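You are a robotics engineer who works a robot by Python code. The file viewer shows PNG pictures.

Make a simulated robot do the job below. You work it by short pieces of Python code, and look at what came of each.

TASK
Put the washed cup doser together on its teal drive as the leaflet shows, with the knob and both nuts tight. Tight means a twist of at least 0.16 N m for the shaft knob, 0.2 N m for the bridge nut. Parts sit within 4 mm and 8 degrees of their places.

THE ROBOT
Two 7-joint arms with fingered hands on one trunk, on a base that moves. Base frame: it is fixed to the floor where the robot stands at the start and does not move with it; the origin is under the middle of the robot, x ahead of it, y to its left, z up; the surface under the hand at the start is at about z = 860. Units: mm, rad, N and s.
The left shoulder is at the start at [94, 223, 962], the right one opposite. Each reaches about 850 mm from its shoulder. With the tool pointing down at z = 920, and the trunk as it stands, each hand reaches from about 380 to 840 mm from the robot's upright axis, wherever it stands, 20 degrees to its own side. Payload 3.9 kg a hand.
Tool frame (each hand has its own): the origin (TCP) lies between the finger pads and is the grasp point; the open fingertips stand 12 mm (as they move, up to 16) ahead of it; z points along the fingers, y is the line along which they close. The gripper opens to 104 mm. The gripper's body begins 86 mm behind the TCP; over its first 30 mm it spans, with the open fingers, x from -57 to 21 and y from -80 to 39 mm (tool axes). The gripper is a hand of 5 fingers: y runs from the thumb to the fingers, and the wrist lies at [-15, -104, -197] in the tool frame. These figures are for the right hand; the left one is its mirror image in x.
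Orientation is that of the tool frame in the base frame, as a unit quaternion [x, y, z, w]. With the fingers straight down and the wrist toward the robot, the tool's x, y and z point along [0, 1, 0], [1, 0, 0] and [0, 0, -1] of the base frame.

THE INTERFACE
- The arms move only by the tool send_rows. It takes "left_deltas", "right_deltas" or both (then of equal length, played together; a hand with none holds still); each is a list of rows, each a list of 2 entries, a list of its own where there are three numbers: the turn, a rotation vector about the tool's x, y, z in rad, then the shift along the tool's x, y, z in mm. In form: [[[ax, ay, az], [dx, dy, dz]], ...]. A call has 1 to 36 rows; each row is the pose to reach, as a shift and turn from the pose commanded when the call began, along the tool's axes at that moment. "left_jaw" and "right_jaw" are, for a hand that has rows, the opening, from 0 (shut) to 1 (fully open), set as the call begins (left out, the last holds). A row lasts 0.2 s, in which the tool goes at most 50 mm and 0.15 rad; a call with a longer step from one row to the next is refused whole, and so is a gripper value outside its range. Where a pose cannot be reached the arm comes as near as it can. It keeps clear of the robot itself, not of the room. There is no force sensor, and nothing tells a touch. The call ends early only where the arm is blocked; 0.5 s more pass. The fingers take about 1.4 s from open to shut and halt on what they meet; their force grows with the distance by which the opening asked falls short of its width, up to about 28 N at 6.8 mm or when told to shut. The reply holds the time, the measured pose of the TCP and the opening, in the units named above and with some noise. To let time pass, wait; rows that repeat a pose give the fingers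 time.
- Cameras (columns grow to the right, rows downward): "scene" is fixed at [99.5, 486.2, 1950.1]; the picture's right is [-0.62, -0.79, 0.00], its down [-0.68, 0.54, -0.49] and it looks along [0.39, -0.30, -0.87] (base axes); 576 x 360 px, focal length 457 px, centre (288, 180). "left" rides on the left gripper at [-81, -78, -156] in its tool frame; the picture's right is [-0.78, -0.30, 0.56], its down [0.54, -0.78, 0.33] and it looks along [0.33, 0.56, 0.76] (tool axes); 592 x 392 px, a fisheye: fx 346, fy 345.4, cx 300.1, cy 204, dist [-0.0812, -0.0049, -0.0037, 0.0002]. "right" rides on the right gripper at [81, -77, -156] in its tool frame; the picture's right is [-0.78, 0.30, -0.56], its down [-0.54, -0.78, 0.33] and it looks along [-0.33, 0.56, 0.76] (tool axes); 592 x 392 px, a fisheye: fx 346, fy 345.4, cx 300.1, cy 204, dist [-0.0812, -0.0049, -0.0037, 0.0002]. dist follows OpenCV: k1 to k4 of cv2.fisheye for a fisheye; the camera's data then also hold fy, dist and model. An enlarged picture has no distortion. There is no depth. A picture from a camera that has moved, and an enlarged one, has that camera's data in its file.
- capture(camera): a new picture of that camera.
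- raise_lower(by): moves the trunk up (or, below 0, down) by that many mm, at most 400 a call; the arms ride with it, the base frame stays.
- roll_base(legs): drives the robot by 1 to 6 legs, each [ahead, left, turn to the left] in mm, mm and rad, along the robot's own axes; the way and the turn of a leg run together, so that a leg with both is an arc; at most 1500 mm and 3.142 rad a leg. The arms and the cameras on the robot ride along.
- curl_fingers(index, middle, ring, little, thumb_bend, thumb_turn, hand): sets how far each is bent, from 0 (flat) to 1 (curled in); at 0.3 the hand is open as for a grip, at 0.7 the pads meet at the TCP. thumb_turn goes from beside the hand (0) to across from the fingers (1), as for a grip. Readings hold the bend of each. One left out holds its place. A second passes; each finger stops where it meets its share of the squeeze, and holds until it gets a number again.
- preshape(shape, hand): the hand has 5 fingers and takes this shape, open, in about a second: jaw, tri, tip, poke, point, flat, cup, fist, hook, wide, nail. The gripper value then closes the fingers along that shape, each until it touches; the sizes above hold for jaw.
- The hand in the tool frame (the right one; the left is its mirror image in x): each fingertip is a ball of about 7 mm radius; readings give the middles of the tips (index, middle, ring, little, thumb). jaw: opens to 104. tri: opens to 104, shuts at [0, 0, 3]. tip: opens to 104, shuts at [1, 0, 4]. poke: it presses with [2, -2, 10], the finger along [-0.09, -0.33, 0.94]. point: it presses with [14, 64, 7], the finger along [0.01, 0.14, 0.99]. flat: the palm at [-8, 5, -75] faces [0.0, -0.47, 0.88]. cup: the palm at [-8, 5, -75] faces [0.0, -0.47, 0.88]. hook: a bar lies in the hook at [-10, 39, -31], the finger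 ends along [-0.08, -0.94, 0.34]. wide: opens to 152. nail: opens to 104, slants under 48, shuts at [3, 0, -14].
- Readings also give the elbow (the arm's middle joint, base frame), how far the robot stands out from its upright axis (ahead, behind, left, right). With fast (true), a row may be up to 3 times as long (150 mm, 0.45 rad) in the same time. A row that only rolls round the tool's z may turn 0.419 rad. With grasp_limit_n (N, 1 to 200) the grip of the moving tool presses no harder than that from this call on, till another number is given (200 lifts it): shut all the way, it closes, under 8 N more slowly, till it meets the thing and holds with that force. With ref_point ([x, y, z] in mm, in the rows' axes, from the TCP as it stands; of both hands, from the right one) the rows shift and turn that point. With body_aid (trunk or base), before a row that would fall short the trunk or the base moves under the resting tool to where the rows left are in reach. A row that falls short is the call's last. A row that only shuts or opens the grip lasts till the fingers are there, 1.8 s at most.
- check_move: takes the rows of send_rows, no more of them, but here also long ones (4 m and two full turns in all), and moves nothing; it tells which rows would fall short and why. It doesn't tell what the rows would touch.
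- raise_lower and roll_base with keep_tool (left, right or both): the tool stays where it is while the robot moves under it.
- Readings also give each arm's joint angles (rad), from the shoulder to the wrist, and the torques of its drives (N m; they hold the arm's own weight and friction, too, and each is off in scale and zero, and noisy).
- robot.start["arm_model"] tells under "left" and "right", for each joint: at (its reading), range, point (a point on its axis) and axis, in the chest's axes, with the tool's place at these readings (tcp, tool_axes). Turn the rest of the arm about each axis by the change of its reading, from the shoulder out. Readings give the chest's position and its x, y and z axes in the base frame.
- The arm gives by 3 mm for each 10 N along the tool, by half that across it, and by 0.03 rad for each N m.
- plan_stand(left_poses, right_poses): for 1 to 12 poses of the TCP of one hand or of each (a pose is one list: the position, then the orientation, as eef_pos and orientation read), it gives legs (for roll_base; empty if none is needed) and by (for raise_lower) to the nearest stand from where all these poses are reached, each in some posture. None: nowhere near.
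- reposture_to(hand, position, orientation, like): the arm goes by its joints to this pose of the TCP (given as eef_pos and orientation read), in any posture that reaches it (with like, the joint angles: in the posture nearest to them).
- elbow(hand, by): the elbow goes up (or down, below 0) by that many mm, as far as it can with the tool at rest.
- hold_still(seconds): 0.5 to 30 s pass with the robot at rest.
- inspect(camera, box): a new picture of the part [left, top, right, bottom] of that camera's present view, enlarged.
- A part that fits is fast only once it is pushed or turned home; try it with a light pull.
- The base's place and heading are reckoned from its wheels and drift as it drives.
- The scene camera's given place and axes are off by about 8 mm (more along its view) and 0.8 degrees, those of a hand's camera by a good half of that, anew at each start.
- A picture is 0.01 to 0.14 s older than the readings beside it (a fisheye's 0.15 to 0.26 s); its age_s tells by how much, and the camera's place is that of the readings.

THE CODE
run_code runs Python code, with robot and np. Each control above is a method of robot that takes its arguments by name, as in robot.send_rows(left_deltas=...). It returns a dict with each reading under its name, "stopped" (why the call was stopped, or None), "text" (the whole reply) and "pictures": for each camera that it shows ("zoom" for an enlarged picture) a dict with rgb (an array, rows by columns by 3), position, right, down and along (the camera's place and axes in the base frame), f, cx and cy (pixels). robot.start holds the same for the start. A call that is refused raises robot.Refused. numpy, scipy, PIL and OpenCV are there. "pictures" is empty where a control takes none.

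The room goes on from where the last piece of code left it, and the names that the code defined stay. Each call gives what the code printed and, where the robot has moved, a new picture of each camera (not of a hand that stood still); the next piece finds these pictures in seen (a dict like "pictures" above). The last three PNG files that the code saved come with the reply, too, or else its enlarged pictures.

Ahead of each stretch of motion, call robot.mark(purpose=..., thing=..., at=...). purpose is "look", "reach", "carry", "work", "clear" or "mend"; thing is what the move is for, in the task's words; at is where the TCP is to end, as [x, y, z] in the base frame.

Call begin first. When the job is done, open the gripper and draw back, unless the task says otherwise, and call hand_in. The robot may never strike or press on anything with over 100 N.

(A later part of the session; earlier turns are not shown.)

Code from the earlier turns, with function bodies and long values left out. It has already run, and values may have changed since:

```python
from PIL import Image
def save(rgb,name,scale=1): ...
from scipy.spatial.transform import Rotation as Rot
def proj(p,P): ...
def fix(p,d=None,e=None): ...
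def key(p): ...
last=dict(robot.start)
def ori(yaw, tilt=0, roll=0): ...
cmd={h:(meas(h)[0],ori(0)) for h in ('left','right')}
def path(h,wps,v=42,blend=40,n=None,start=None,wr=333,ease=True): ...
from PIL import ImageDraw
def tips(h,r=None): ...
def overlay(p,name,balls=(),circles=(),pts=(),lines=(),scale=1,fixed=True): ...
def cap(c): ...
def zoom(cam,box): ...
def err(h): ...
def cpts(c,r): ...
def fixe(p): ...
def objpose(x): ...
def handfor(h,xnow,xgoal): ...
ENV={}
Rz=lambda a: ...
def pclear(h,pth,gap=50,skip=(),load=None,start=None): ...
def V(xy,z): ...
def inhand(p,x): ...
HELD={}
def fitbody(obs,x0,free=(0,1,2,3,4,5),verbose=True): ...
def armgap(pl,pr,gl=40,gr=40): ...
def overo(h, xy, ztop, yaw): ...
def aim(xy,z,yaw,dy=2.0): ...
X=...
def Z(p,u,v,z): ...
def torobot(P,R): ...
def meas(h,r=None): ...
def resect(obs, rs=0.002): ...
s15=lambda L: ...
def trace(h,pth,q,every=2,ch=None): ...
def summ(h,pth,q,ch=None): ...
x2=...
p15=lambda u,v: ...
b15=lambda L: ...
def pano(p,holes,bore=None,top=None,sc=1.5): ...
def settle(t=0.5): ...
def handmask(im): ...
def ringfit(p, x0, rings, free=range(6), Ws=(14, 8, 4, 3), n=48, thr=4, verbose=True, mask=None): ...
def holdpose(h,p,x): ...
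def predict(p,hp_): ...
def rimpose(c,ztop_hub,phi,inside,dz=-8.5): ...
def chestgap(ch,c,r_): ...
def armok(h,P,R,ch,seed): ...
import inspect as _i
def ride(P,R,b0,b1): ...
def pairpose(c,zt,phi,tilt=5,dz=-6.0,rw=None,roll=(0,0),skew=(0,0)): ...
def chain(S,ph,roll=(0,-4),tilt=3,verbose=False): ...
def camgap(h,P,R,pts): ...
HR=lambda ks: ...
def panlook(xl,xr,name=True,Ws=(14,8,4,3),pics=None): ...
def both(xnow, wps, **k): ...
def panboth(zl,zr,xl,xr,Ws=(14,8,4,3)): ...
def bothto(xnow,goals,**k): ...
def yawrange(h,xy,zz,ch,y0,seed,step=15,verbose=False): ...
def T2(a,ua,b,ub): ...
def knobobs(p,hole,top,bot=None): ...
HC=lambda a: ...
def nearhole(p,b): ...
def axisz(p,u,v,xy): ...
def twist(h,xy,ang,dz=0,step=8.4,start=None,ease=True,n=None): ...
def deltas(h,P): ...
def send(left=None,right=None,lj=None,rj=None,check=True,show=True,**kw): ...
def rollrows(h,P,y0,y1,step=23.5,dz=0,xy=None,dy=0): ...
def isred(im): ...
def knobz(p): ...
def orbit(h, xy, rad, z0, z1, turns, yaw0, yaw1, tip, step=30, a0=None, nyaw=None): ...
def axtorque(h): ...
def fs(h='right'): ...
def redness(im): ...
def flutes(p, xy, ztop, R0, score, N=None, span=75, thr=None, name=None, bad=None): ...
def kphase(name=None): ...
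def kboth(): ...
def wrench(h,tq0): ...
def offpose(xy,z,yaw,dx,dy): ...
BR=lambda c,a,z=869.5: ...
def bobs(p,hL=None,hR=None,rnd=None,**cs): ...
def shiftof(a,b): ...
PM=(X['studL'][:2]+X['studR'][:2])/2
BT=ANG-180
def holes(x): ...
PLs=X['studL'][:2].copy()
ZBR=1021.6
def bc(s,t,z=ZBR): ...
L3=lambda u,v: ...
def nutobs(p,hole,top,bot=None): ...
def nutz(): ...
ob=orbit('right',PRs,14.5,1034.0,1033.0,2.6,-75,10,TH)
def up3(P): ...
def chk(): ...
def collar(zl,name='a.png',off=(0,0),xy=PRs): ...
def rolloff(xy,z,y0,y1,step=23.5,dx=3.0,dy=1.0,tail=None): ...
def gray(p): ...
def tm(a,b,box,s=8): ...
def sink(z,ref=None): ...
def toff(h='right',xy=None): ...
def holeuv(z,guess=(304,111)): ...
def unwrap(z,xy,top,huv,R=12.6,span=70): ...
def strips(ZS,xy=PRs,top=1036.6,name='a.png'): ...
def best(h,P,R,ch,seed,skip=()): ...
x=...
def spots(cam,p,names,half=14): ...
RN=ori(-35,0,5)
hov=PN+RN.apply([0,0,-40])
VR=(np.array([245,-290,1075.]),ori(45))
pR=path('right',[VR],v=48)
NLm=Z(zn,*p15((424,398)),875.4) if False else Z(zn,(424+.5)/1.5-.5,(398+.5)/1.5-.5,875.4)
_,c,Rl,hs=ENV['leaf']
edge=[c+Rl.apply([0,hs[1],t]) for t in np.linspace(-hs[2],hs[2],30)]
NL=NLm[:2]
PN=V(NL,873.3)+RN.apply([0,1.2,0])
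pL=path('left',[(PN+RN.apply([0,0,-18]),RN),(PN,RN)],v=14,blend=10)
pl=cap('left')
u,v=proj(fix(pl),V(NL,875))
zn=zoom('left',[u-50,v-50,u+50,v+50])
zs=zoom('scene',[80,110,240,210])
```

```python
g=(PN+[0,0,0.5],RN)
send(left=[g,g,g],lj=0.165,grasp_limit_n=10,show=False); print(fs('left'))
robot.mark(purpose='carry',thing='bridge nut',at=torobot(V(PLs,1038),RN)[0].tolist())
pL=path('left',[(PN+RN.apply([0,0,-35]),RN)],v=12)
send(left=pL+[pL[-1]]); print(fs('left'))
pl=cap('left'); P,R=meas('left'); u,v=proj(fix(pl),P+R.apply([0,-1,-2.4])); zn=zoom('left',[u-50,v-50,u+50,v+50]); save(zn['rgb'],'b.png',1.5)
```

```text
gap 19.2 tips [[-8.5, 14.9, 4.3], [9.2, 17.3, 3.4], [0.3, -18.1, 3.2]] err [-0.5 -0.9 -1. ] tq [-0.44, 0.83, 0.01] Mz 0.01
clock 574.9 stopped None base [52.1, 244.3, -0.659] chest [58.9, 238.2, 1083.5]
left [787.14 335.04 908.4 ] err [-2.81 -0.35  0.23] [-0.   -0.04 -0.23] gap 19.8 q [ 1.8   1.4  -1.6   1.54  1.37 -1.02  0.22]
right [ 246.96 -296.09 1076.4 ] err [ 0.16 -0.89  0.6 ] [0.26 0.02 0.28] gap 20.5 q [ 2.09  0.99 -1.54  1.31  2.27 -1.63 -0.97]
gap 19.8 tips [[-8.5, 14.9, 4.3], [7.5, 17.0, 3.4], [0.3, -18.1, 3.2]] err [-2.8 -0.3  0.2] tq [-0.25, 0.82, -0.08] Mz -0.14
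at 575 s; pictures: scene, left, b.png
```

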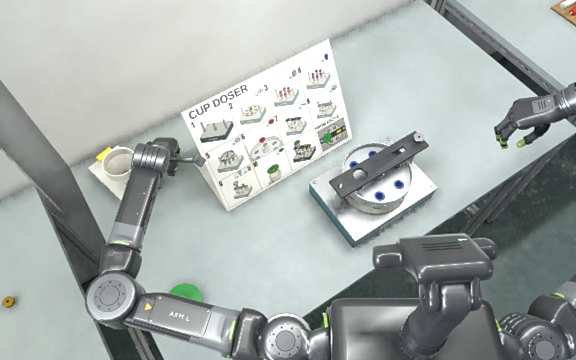

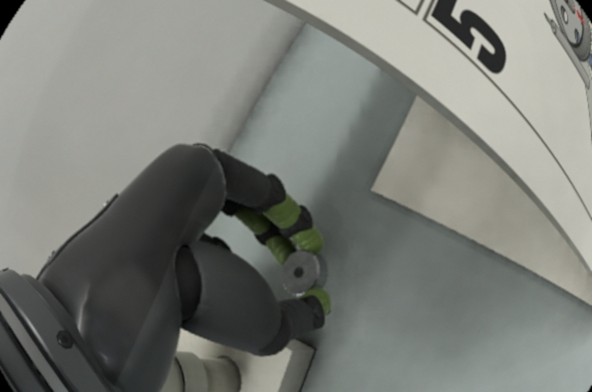

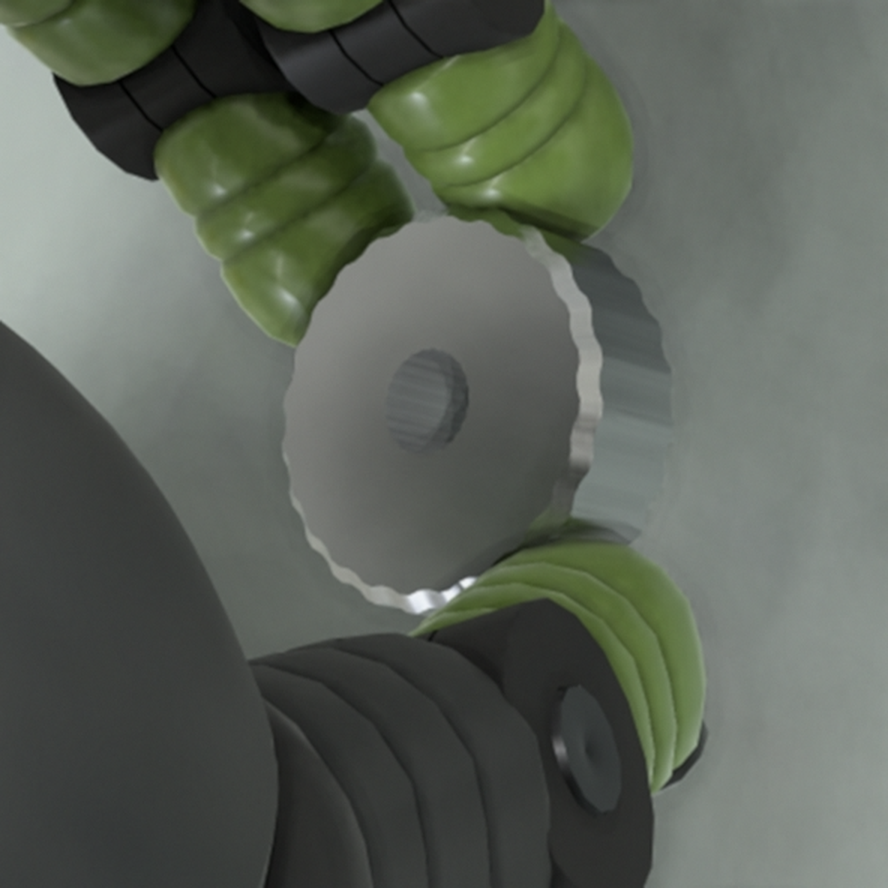

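```python
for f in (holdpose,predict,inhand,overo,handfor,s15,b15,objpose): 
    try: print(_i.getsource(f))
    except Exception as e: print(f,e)
P,R=meas('left'); x0=[*(P+R.apply([0,-1,-2.4])),0,0,0]
ob=nutobs(zn,(386,469,348,453),(283,602,212,614),(None,673,None,None))
x,Rn=fitbody(ob,x0,free=(0,1,2,3,4)); print(R.inv().apply(x[:3]-P))
x2,_=fitbody(ob,[*(P+R.apply([0,-1,-2.4])),0,0,0],free=(0,1,3,4)); print(R.inv().apply(x2[:3]-P))
```

```text
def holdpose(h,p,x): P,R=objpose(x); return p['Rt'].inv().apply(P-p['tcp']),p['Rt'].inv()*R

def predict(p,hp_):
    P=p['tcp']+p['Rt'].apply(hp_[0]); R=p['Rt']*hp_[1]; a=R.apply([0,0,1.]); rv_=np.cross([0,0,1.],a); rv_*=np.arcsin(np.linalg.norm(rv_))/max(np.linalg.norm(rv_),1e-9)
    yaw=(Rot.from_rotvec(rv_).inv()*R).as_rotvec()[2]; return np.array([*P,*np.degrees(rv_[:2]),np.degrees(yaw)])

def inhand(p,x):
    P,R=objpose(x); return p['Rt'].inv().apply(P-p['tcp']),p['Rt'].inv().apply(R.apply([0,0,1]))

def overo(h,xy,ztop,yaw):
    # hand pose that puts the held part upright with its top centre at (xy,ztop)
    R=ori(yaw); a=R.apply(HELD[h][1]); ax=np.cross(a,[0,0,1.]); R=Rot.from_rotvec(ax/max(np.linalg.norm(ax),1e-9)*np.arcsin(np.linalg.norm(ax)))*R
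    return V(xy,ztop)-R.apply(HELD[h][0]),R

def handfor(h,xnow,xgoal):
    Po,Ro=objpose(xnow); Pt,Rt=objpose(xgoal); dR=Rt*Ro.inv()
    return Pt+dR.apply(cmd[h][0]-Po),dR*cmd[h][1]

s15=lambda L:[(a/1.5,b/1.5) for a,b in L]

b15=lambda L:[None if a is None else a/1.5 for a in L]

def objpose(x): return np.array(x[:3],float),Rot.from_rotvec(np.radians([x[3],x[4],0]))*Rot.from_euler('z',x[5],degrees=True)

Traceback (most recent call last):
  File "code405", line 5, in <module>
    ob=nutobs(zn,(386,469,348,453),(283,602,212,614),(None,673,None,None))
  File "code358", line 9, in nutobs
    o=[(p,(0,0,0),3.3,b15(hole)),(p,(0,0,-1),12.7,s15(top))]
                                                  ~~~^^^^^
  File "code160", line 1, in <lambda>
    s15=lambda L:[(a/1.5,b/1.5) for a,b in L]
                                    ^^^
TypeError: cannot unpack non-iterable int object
at 575 s; pictures: none, as the robot has not moved
```

```python
top=[(440,212),(365,240),(300,345),(283,420),(290,490),(335,577),(400,609),(602,390),(594,320),(560,255),(592,470)]
bot=[(672,400),(663,330),(630,275),(668,470),(645,530)]
ob=nutobs(zn,(386,469,348,453),top,bot)
x,Rn=fitbody(ob,x0,free=(0,1,2,3,4)); print(R.inv().apply(x[:3]-P))
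x2,_=fitbody(ob,[*(P+R.apply([0,-1,-2.8])),0,0,0],free=(0,1,3,4)); print(R.inv().apply(x2[:3]-P))
```

```text
fit [788.27 334.97 910.9    1.96  -1.05   0.  ] res [[0, 0, 1, 1], [-2, 2, -2, 0, 0, 2, 1, 0, 0, 0, 2], [-3, 0, 1, -1, 0]]
[ 0.81  0.97 -2.44]
fit [788.06 334.9  911.19   2.    -0.85   0.  ] res [[0, 0, 1, 1], [-2, 2, -2, -1, -1, 2, 1, 0, 0, 0, 2], [-4, 0, 1, -1, -1]]
[ 0.66  0.84 -2.74]
at 575 s; pictures: none, as the robot has not moved
```

```python
xh=x.copy(); xh[3:5]*=0.5; HELD['left']=inhand(zn,xh); print(HELD['left'])
G=overo('left',PLs,1049,10); print(G[0],G[1].apply([0,0,1]))
pL=path('left',[(PN+RN.apply([0,-12,-72]),RN),(np.array([680,365,1000.]),ori(-35,0,5)),(np.array([520,215,1075.]),ori(-15,0,5)),(G[0]+[6,10,28],G[1]),G],blend=[30,60,60,20],v=44)
ld=np.array([[0,1,2,15.]])
pclear('left',pL,20,skip=('table','nutL'),load=ld); print(summ('left',pL,last['left_joint angles'])); armgap(pL,[cmd['right']])
send(left=pL+[pL[-1]])
pl=cap('left'); pr=cap('right')
u,v=proj(fix(pl),V(PLs,1040)); zn=zoom('left',[u-55,v-55,u+55,v+55]); overlay(zn,'a.png',circles=[(V(PLs,1029),3),(V(PLs,1049),3.3)],scale=1.5)
u,v=proj(fix(pr),V(PLs,1035)); print(u,v)
```

```text
(array([ 0.59,  0.02, -3.34]), array([ 0.07,  0.  , -1.  ]))
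[ 424.99   69.69 1045.63] [-0.01  0.07 -1.  ]
left 16 rows, clear [(-1.4, 'studL', 15), (7.0, 'bridge', 15), (16.6, 'postL', 15), (29.0, 'funnel', 1)]
(array([ 2.35,  0.36, -1.71,  1.94,  1.73, -1.95,  2.25]), array([ 476.,  312., 1265.]), 0, (77, 'leaf', 0), np.float64(1.98))
hands apart (216, 15) 16
clock 579.5 stopped None base [52.1, 244.3, -0.659] chest [59.3, 236.4, 1081.3]
left [ 422.53   72.08 1044.9 ] err [-2.46  2.38 -0.73] [-0.08 -0.11 -0.08] gap 18.6 q [ 2.52  0.33 -1.88  1.95  1.83 -1.79  2.23]
right [ 244.55 -297.48 1076.7 ] err [-2.25 -2.28  0.9 ] [ 0.36 -0.03  0.28] gap 20.5 q [ 2.09  0.99 -1.52  1.31  2.26 -1.64 -0.96]
293.7448263820803 -21.047101253929583
at 580 s; pictures: scene, left, a.png
```

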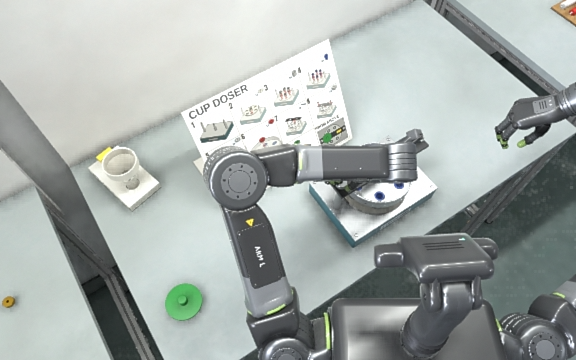

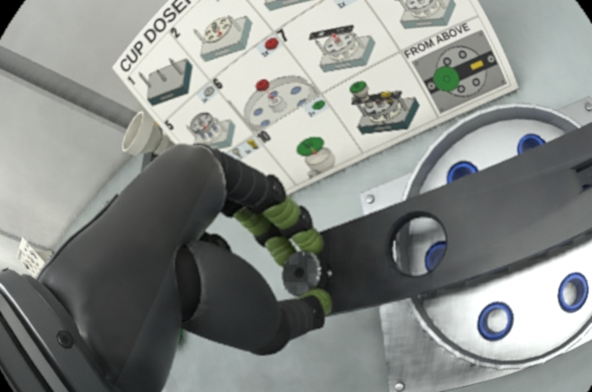

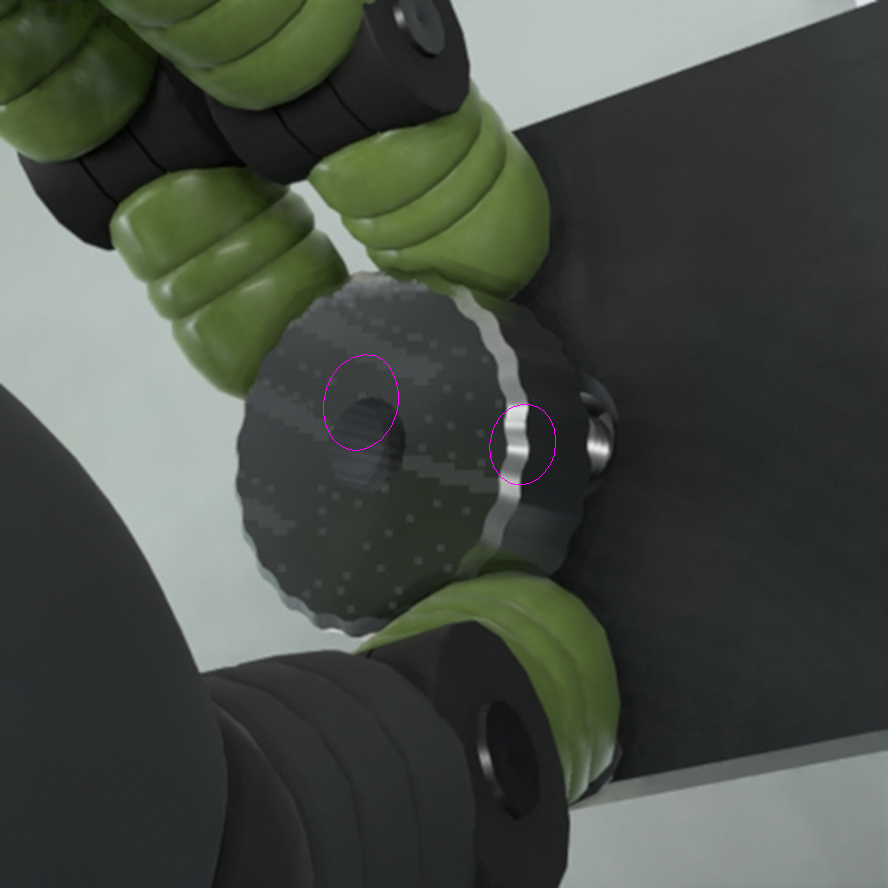

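```python
RL=[254,0,334,2]
zr=zoom('right',RL); print(zr['rgb'].shape, proj(fix(zr),V(PLs,1035)))
overlay(zr,'b.png',circles=[(V(PLs,1029),3),(V(PLs,1049),3.3)],pts=[bc(-1,-1),bc(-1,1)],scale=1.5)
```

```text
(592, 592, 3) [292.65  42.35]
at 580 s; pictures: b.png
```

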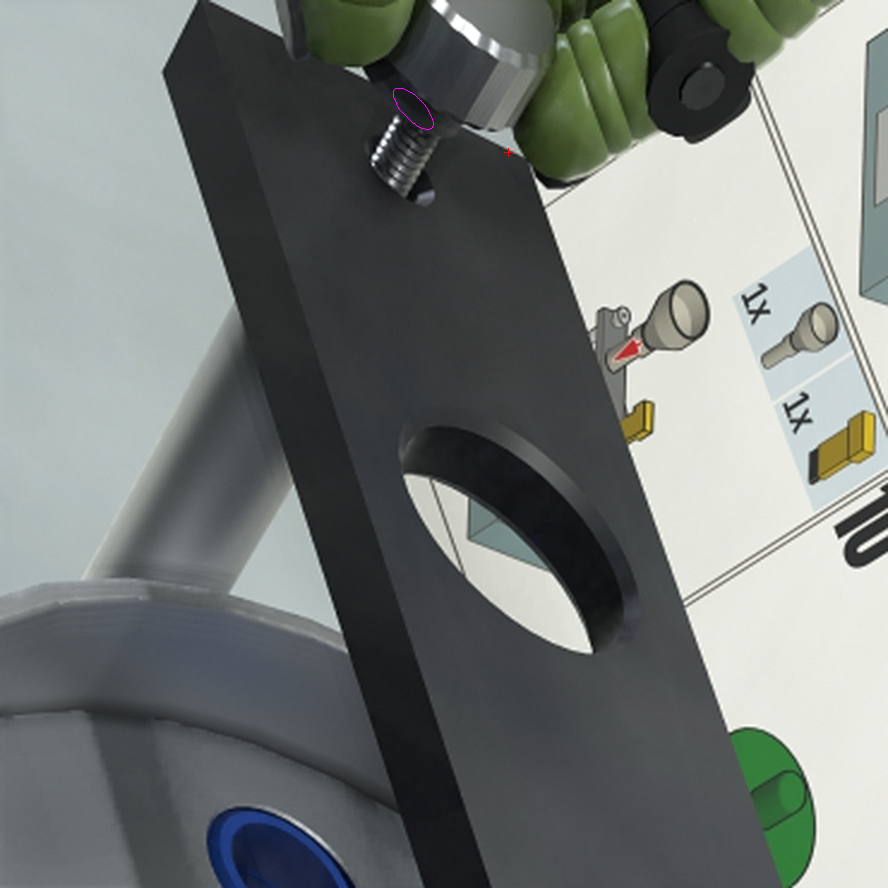

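```python
RL=[228,0,360,2]
zr=zoom('right',RL); print(zr['f'], proj(fix(zr),V(PLs,1035)))
def crop(z,u0,v0,w,k,name,gam=0.7,circles=(),pts=()):
    q=fixe(z); im=255*(z['rgb'][v0:v0+w,u0:u0+w]/255.)**gam
    I=Image.fromarray(im.astype(np.uint8)).resize((w*k,w*k),Image.LANCZOS); dr=ImageDraw.Draw(I)
    for c,r_ in circles:
        for u,v in (proj(q,cpts(c,r_))-[u0,v0]+.5)*k: dr.ellipse([u-1,v-1,u+1,v+1],fill=(255,0,255))
    for P in pts:
        u,v=(proj(q,P)-[u0,v0]+.5)*k; dr.line([u-5,v,u+5,v],fill=(255,0,0)); dr.line([u,v-5,u,v+5],fill=(255,0,0))
    I.save(name); return lambda u,v:(u/k-.5+u0,v/k-.5+v0)
cr=crop(zr,180,50,220,4,'b.png',circles=[(V(PLs,1021.6),3)],pts=[bc(-1,-1),bc(-1,1)])
zl=zoom('left',[290,150,480,340]); overlay(zl,'a.png',circles=[(V(PLs,1021.6),3),(V(PM,ZBR)+Rz(BT).apply([-60,0,0]),18.3)],pts=[bc(-1,-1),bc(-1,1),X['sFL']],scale=1.5)
```

```text
1285.2 [295.03 157.92]
at 580 s; pictures: b.png, a.png
```

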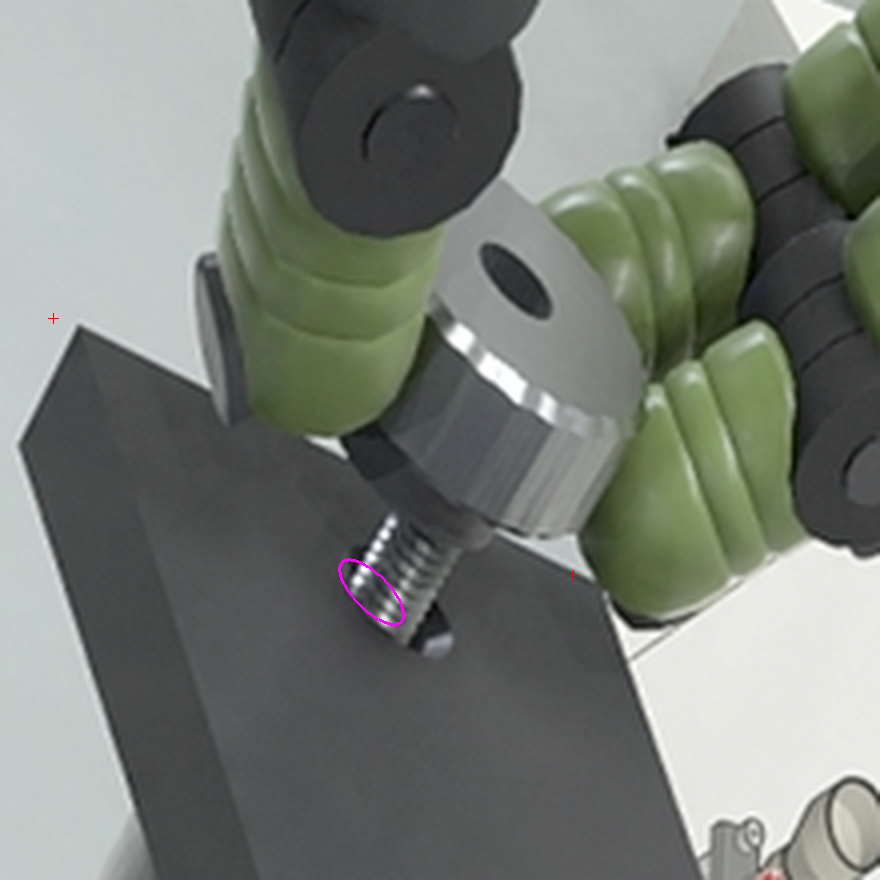

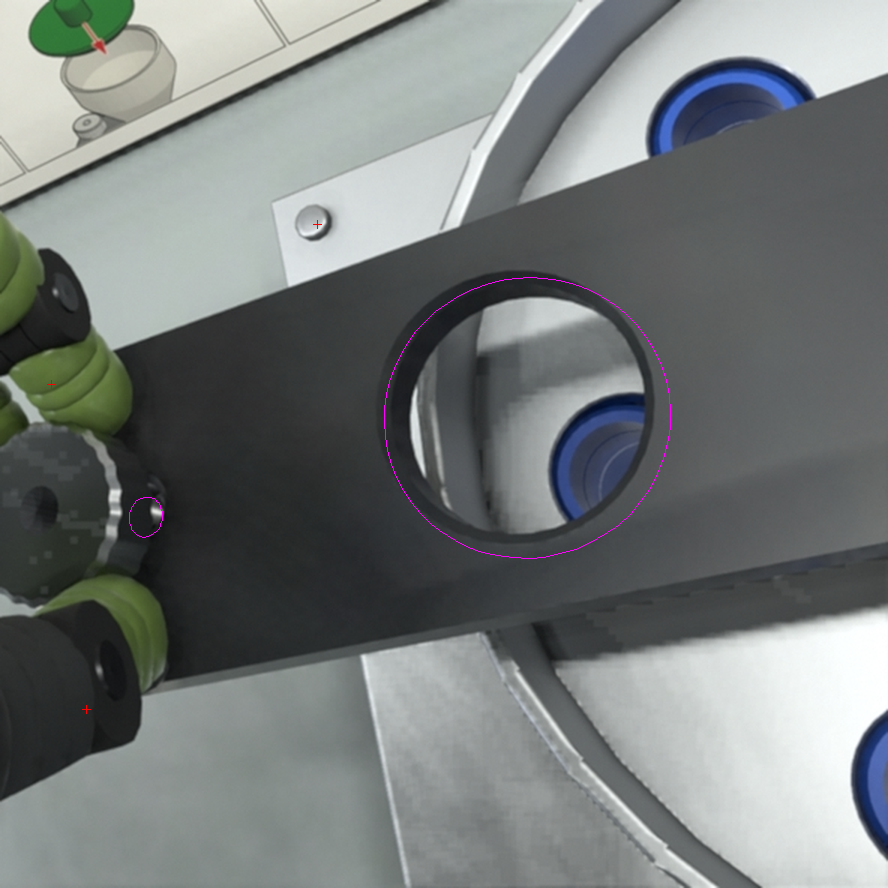

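```python
HB=V(PM,ZBR)+Rz(BT).apply([-60,0,0]); print(HB)
resect([(zl,(HB,18.3),s15([(378,415),(400,333),(450,287),(515,270),(385,465),(430,528)])),(zl,X['sFL'],np.array([313,221])/1.5),(zl,V(PLs,1021.6),np.array([146,512])/1.5)])
resect([(zr,V(PLs,1021.6),np.array(cr(384,608))),(zr,V(PLs,1021.6),np.array(cr(384,608)))])
print(key(zn)==key(zl), (proj(fixe(zr),V(PLs,1029))-[180,50]+.5)*4,(proj(fixe(zr),V(PLs,1049))-[180,50]+.5)*4)
h_r=[cr(481,242),cr(552,320)]
ob=nutobs(zn,(330,406,397,493),[(375,271),(300,315),(250,390),(236,470),(250,555),(300,612),(350,635),(528,440),(520,365),(490,310),(515,520)],[(590,450),(583,380),(550,315),(570,545)])
ob+=[(zr,(0,0,0),3.3,[h_r[0][0],h_r[1][0],h_r[0][1],h_r[1][1]]),(zr,(0,0,-9.6),12.7,[cr(400,455),cr(450,500),cr(500,527),cr(555,537)]),(zr,(0,0,-1),12.7,[cr(450,345),cr(500,390),cr(550,422),cr(610,438),cr(600,270),cr(645,370)])]
x,Rn=fitbody(ob,[*PLs,1048,0,0,0],free=(0,1,2,3,4)); print('off top',x[:2]-PLs,'bottom',(x[:3]+Rn.apply([0,0,-14.4]))-V(PLs,1029)); print(inhand(zn,x))
```

```text
[ 420.02   12.26 1021.6 ]
camera offset [-1.27 -0.91 -0.29] [ 0.07  0.01 -0.05] [[-1, 1, 2, 1, 1, 3], [0, 0], [-4, -1]]
camera offset [-0.92  0.88  0.2 ] [0.   0.   0.01] [[0, 0], [0, 0]]
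True [433.32 521.74] [573.85 276.38]
fit [ 421.3    70.52 1046.98    1.64   -0.57    0.  ] res [[0, 1, 1, 0], [0, -2, -1, -1, 2, 0, 1, -1, 1, 2, 1], [-4, 1, 7, -3], [1, 1, 0, 0], [0, 0, -1, -1], [1, 1, 0, -1, 1, 0]]
off top [-3.63  0.47] bottom [-3.49  0.88  3.59]
(array([-0.05, -1.67, -2.86]), array([ 0.04, -0.01, -1.  ]))
at 580 s; pictures: none, as the robot has not moved
```

```python
m0=meas('left')[0]
p0,R0=cmd['left']; g=p0+[3.2,-0.7,-1.2]
send(left=[(p0+(g-p0)*t,R0) for t in (0.5,1,1)],show=False); print(meas('left')[0]-m0, err('left'))
def look2():
    global zr,zn,cr
    zr=zoom('right',RL); resect([(zr,V(PLs,1021.6),np.array(cr(384,608)))]*2) if False else None
    cr=crop(zr,180,50,220,4,'b.png')
    zn=zoom('left',[265,220,375,330]); save(255*(zn['rgb']/255.)**0.7,'a.png',1.5)
look2()
```

```text
[ 3.99 -2.72 -1.  ] [-1.68  0.36 -0.53]
at 580 s; pictures: scene, left, b.png, a.png
```

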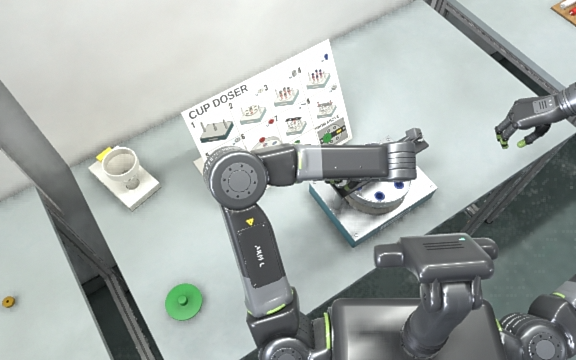

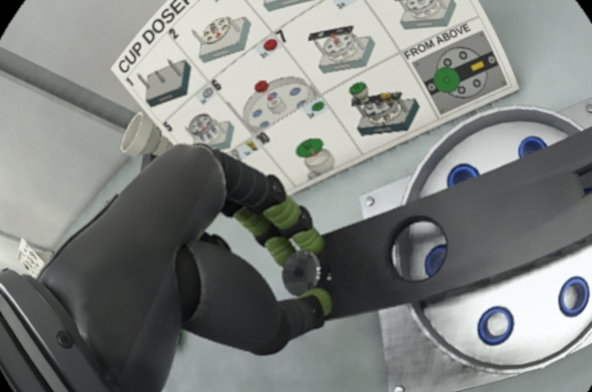

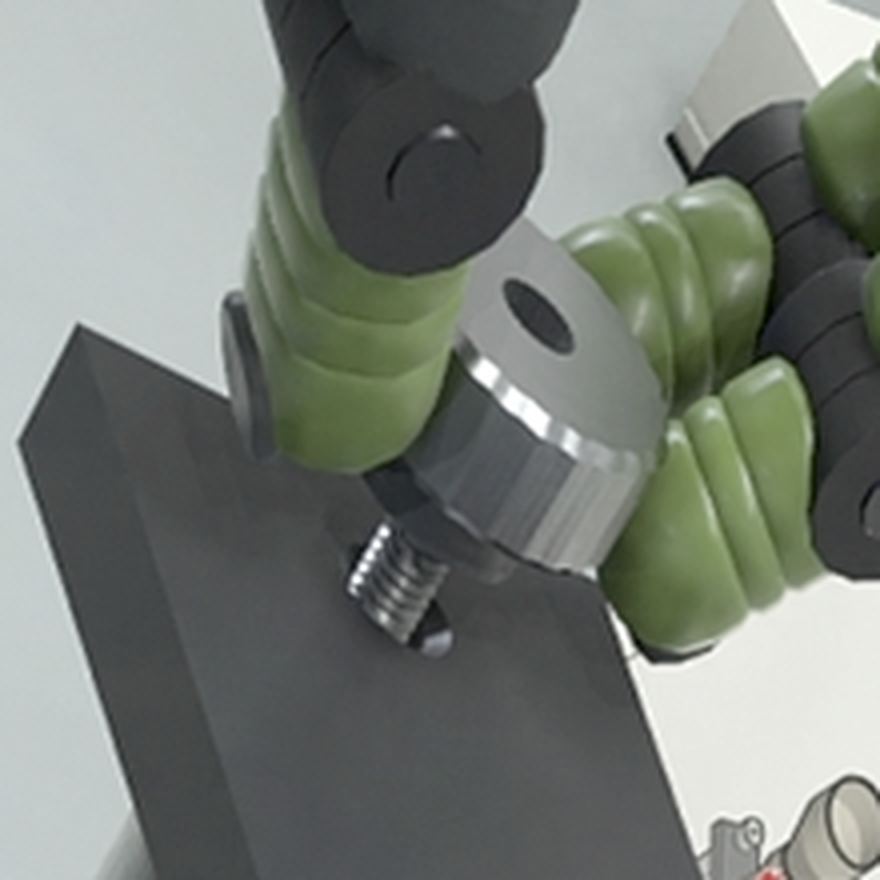

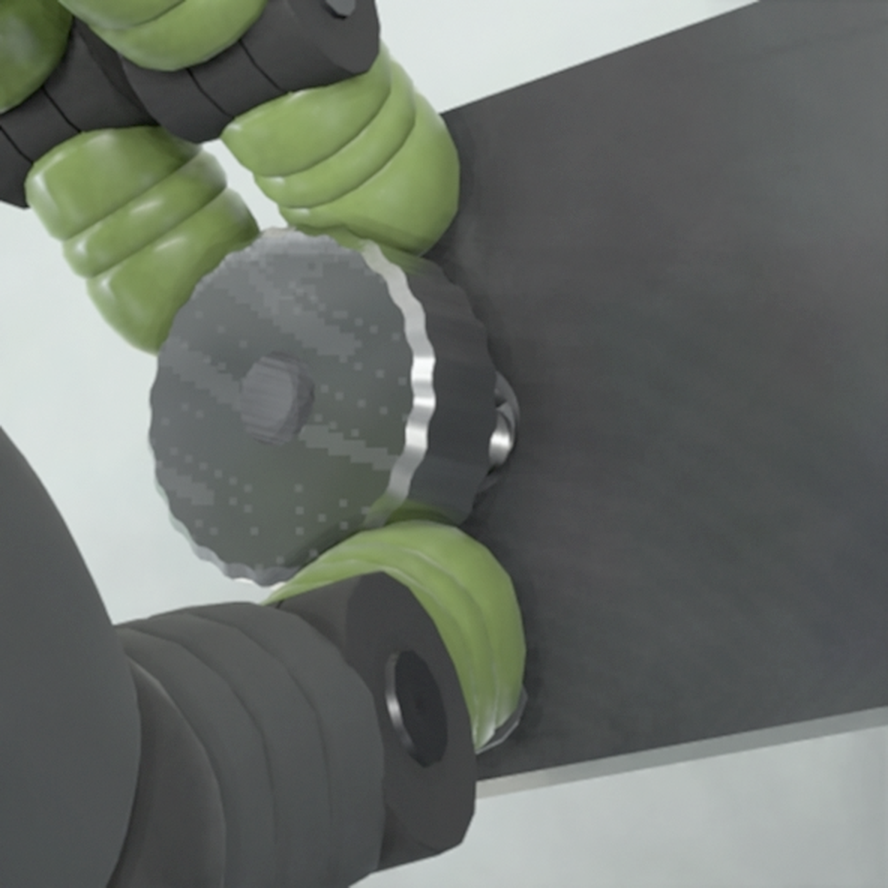

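```python
m0=meas('left')[0]
p0,R0=cmd['left']; g=p0+[0.1,0.8,-6.0]
send(left=[(p0+(g-p0)*np.array([min(1,t*2),min(1,t*2),t]),R0) for t in (0.2,0.5,0.8,1,1)],show=False); print(meas('left')[0]-m0, fs('left'))
look2()
```

```text
[-1.5   0.11 -4.4 ] gap 17.6 tips [[-9.8, 13.3, 4.2], [8.8, 17.0, 3.0], [-0.4, -19.5, 2.9]] err [-3.3 -0.3  1.1] tq [-0.5, -0.64, -0.1] Mz -0.14
at 582 s; pictures: scene, left, b.png, a.png
```

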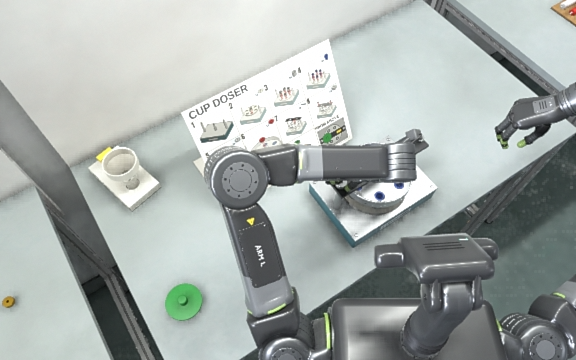

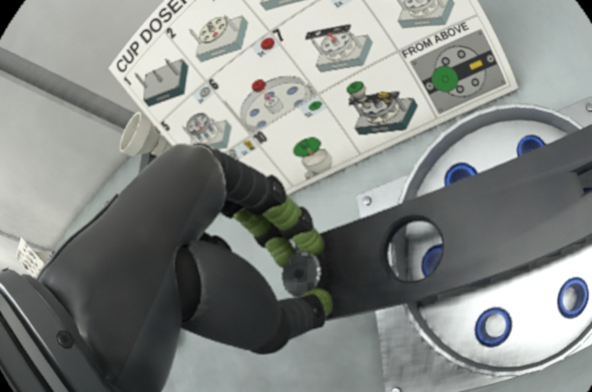

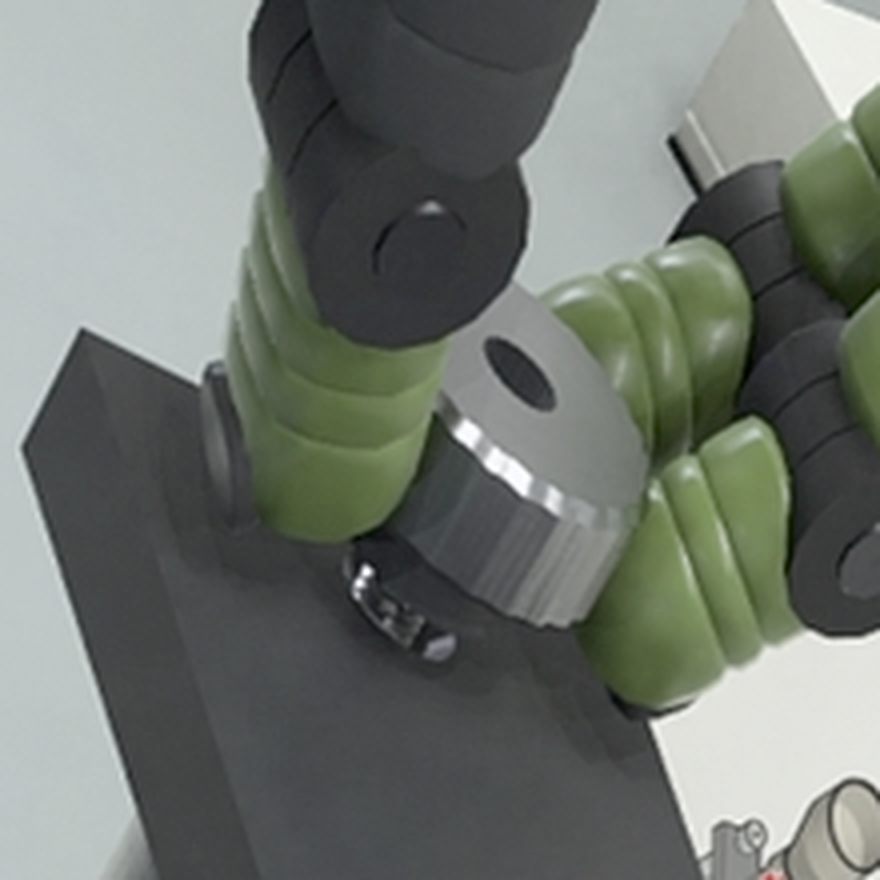

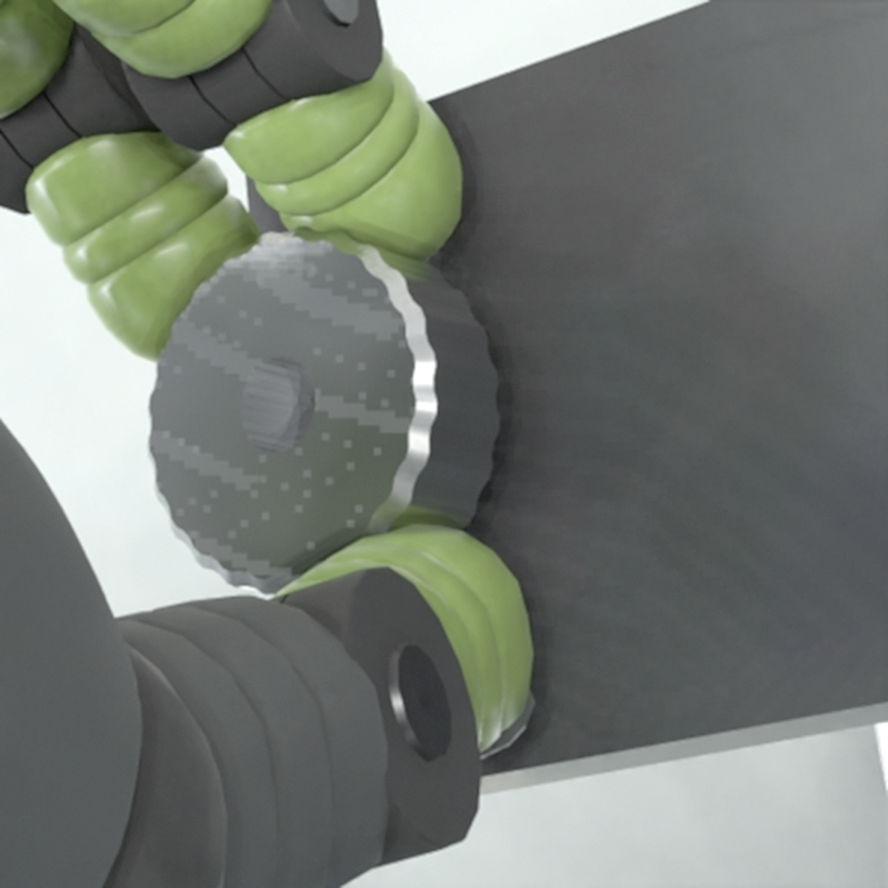

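```python
robot.mark(purpose='work',thing='bridge nut',at=torobot(V(PLs,1036),ori(0))[0].tolist())
CL=np.array([426.9,69.9])
p0,R0=cmd['left']; n0=p0+R0.apply([0.5,0,-3]); print(n0)
rows=twist('left',n0[:2],-165,step=8.4)
N_=len(rows); rows=[(p+V(CL-n0[:2],0)*min(1,(i+1)/5)+[0,0,-1.8*min(1,(i+1)/3)-0.4*(i+1)/N_],R) for i,(p,R) in enumerate(rows)]
pclear('left',rows,20,skip=('studL','postL')); print(summ('left',rows,last['left_joint angles'])); armgap(rows,[cmd['right']])
send(left=rows+[rows[-1]]); print(fs('left')); look2()
```

```text
[ 428.23   70.08 1041.46]
left 21 rows, clear [(3.1, 'bridge', 19), (44.1, 'pan', 9), (67.2, 's1', 10)]
(array([ 1.97,  0.75, -1.44,  1.72,  2.34, -1.43, -1.  ]), array([ 538.,  404., 1147.]), 0, (171, 'table', 0), np.float64(1.75))
hands apart (218, 0) 21
clock 586.9 stopped None base [52.1, 244.3, -0.659] chest [59.6, 239.0, 1081.3]
left [ 424.42   69.87 1034.9 ] err [-2.35 -0.29 -1.33] [ 0.05 -0.02 -0.14] gap 17.7 q [ 1.96  0.74 -1.41  1.74  2.32 -1.44 -0.98]
right [ 244.55 -297.38 1076.8 ] err [-2.25 -2.18  1.  ] [ 0.36 -0.03  0.28] gap 20.5 q [ 2.09  0.99 -1.52  1.31  2.26 -1.64 -0.96]
gap 17.7 tips [[-9.3, 15.3, 4.8], [8.3, 16.9, 4.4], [-0.4, -19.5, 2.9]] err [-2.3 -0.3 -1.3] tq [0.22, 0.42, -0.02] Mz -0.01
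at 587 s; pictures: scene, left, b.png, a.png
```

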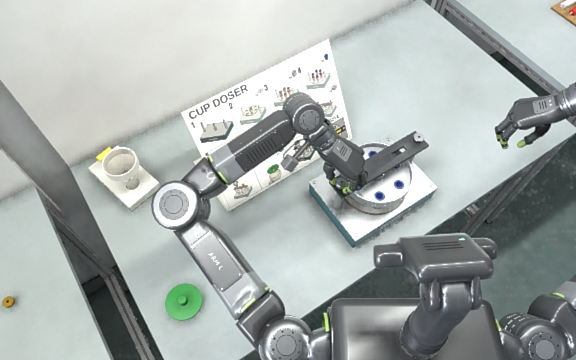

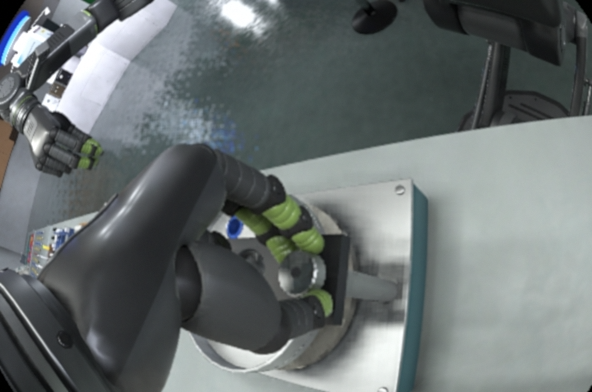

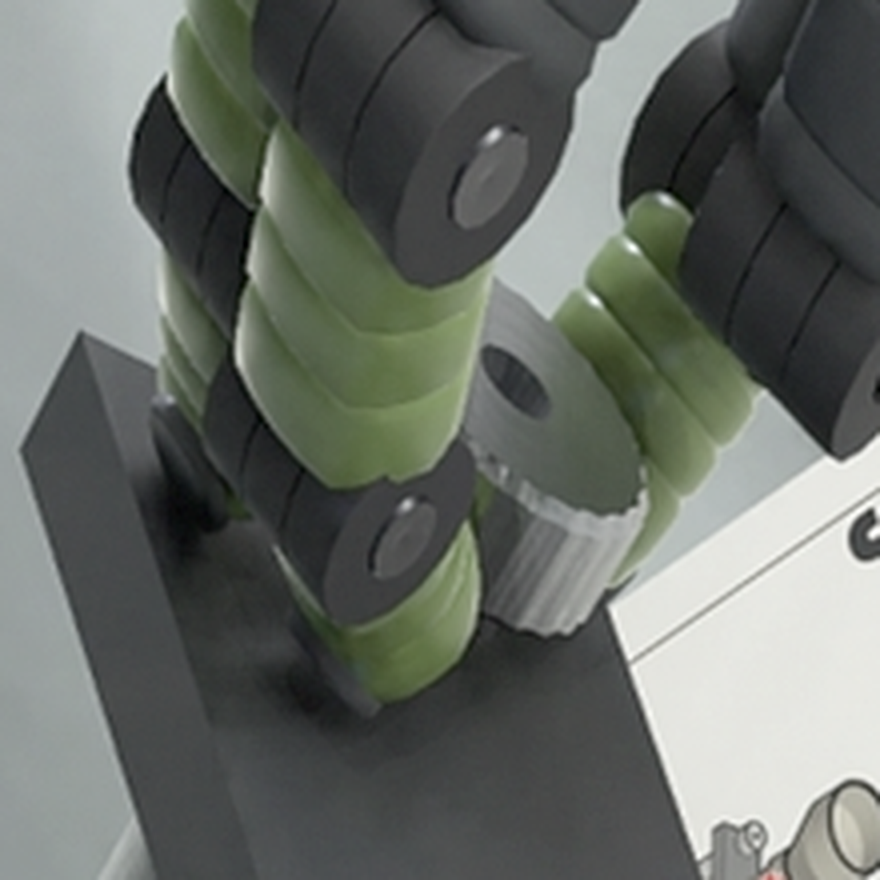

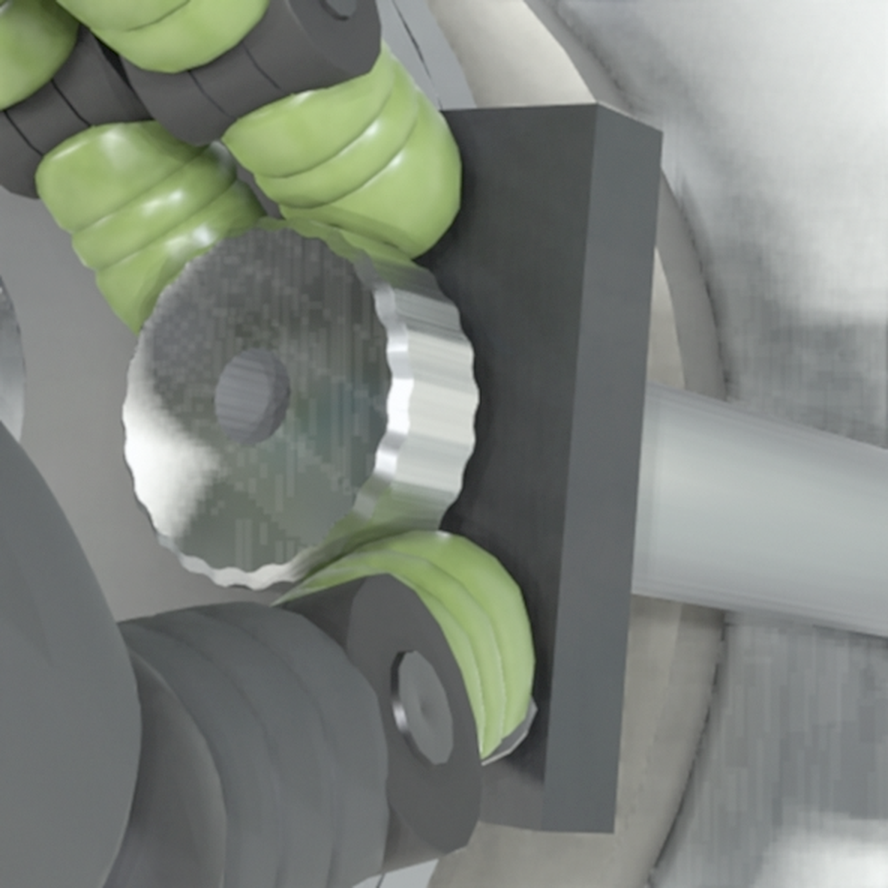

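```python
print(last["left joints allow a turn about the tool's z of"], np.degrees(last["left joints allow a turn about the tool's z of"]))
def back(z,y0,y1,xy=CL,dy=1.0):
    g=aim(xy,z,y0,dy); p0,R0=cmd['left']; dR=(R0.inv()*g[1]).as_rotvec()
    return [(p0+(g[0]-p0)*t,R0*Rot.from_rotvec(dR*t)) for t in (0.3,1)]+rollrows('left',V(xy,z),y0,y1,dy=dy)
rows=back(1038.0,-155,65)
trace('left',rows,last['left_joint angles'],every=2); armgap(rows,[cmd['right']])
print(robot.check_move(left_deltas=deltas('left',rows))['text'])
```

```text
[2.094, -4.363] [ 119.98 -249.98]
0 [ 427.   70. 1037.] [ 2.   0.7 -1.4  1.7  2.3 -1.5 -1. ] 0 [ 540.  398. 1144.] [(170, 'leaf')]
2 [ 426.   69. 1038.] [ 2.   0.8 -1.4  1.7  2.3 -1.4 -0.8] 0 [ 538.  409. 1150.] [(170, 'table')]
4 [ 427.   69. 1038.] [ 2.2  0.9 -1.6  2.   1.9 -1.1  0.1] 0 [ 522.  461. 1182.] [(170, 'table')]
6 [ 427.   69. 1038.] [ 2.4  0.8 -1.8  2.2  1.6 -1.2  1.2] 0 [ 500.  443. 1238.] [(170, 'table')]
8 [ 428.   70. 1038.] [ 2.5  0.5 -1.9  2.1  1.7 -1.6  2. ] 0 [ 466.  370. 1292.] [(170, 'table')]
10 [ 428.   70. 1038.] [ 2.5  0.3 -2.   1.8  2.  -1.8  2.5] 0 [ 434.  303. 1308.] [(170, 'table')]
12 [ 427.   71. 1038.] [ 2.5  0.2 -2.1  1.6  2.2 -1.9  2.9] 0 [ 425.  273. 1303.] [(165, 'bridge')]
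hands apart (224, 12) 13
every row is in reach
left fingertips at the last pose, as now bent (base frame): [[449.0, 80.0, 1033.0], [434.0, 89.0, 1033.0], [409.0, 75.0, 1097.0], [398.0, 79.0, 1103.0], [426.0, 53.0, 1034.0]]
at 587 s; pictures: scene
```

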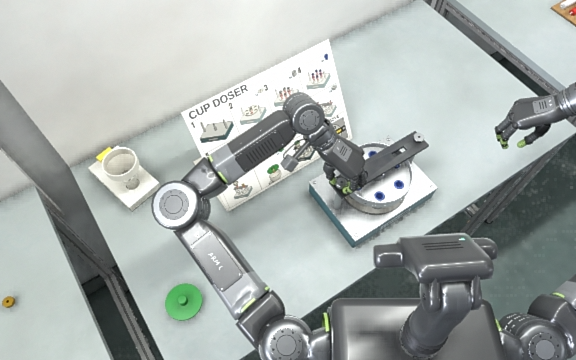

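```python
rows=back(1038.0,-155,60)
send(left=rows,lj=0.36); print(fs('left'),toff('left',PLs)); look2()
```

```text
clock 590.1 stopped None base [52.1, 244.3, -0.659] chest [59.0, 236.7, 1082.4]
left [ 425.82   71.46 1036.7 ] err [-1.58  0.69 -1.3 ] [ 0.11 -0.03 -0.07] gap 36.0 q [ 2.56  0.13 -2.12  1.66  2.25 -1.86  2.84]
right [ 244.46 -297.18 1076.9 ] err [-2.34 -1.98  1.1 ] [ 0.36 -0.03  0.28] gap 20.5 q [ 2.09  0.99 -1.52  1.31  2.26 -1.64 -0.96]
gap 36.0 tips [[-8.9, 26.1, 4.3], [8.7, 25.8, 3.4], [0.4, -27.0, 2.7]] err [-1.6  0.7 -1.3] tq [-0.28, -0.84, 0.02] Mz -0.05 (array([ 0.1, -1.7]), np.float64(1036.7))
at 590 s; pictures: scene, left, b.png, a.png
```

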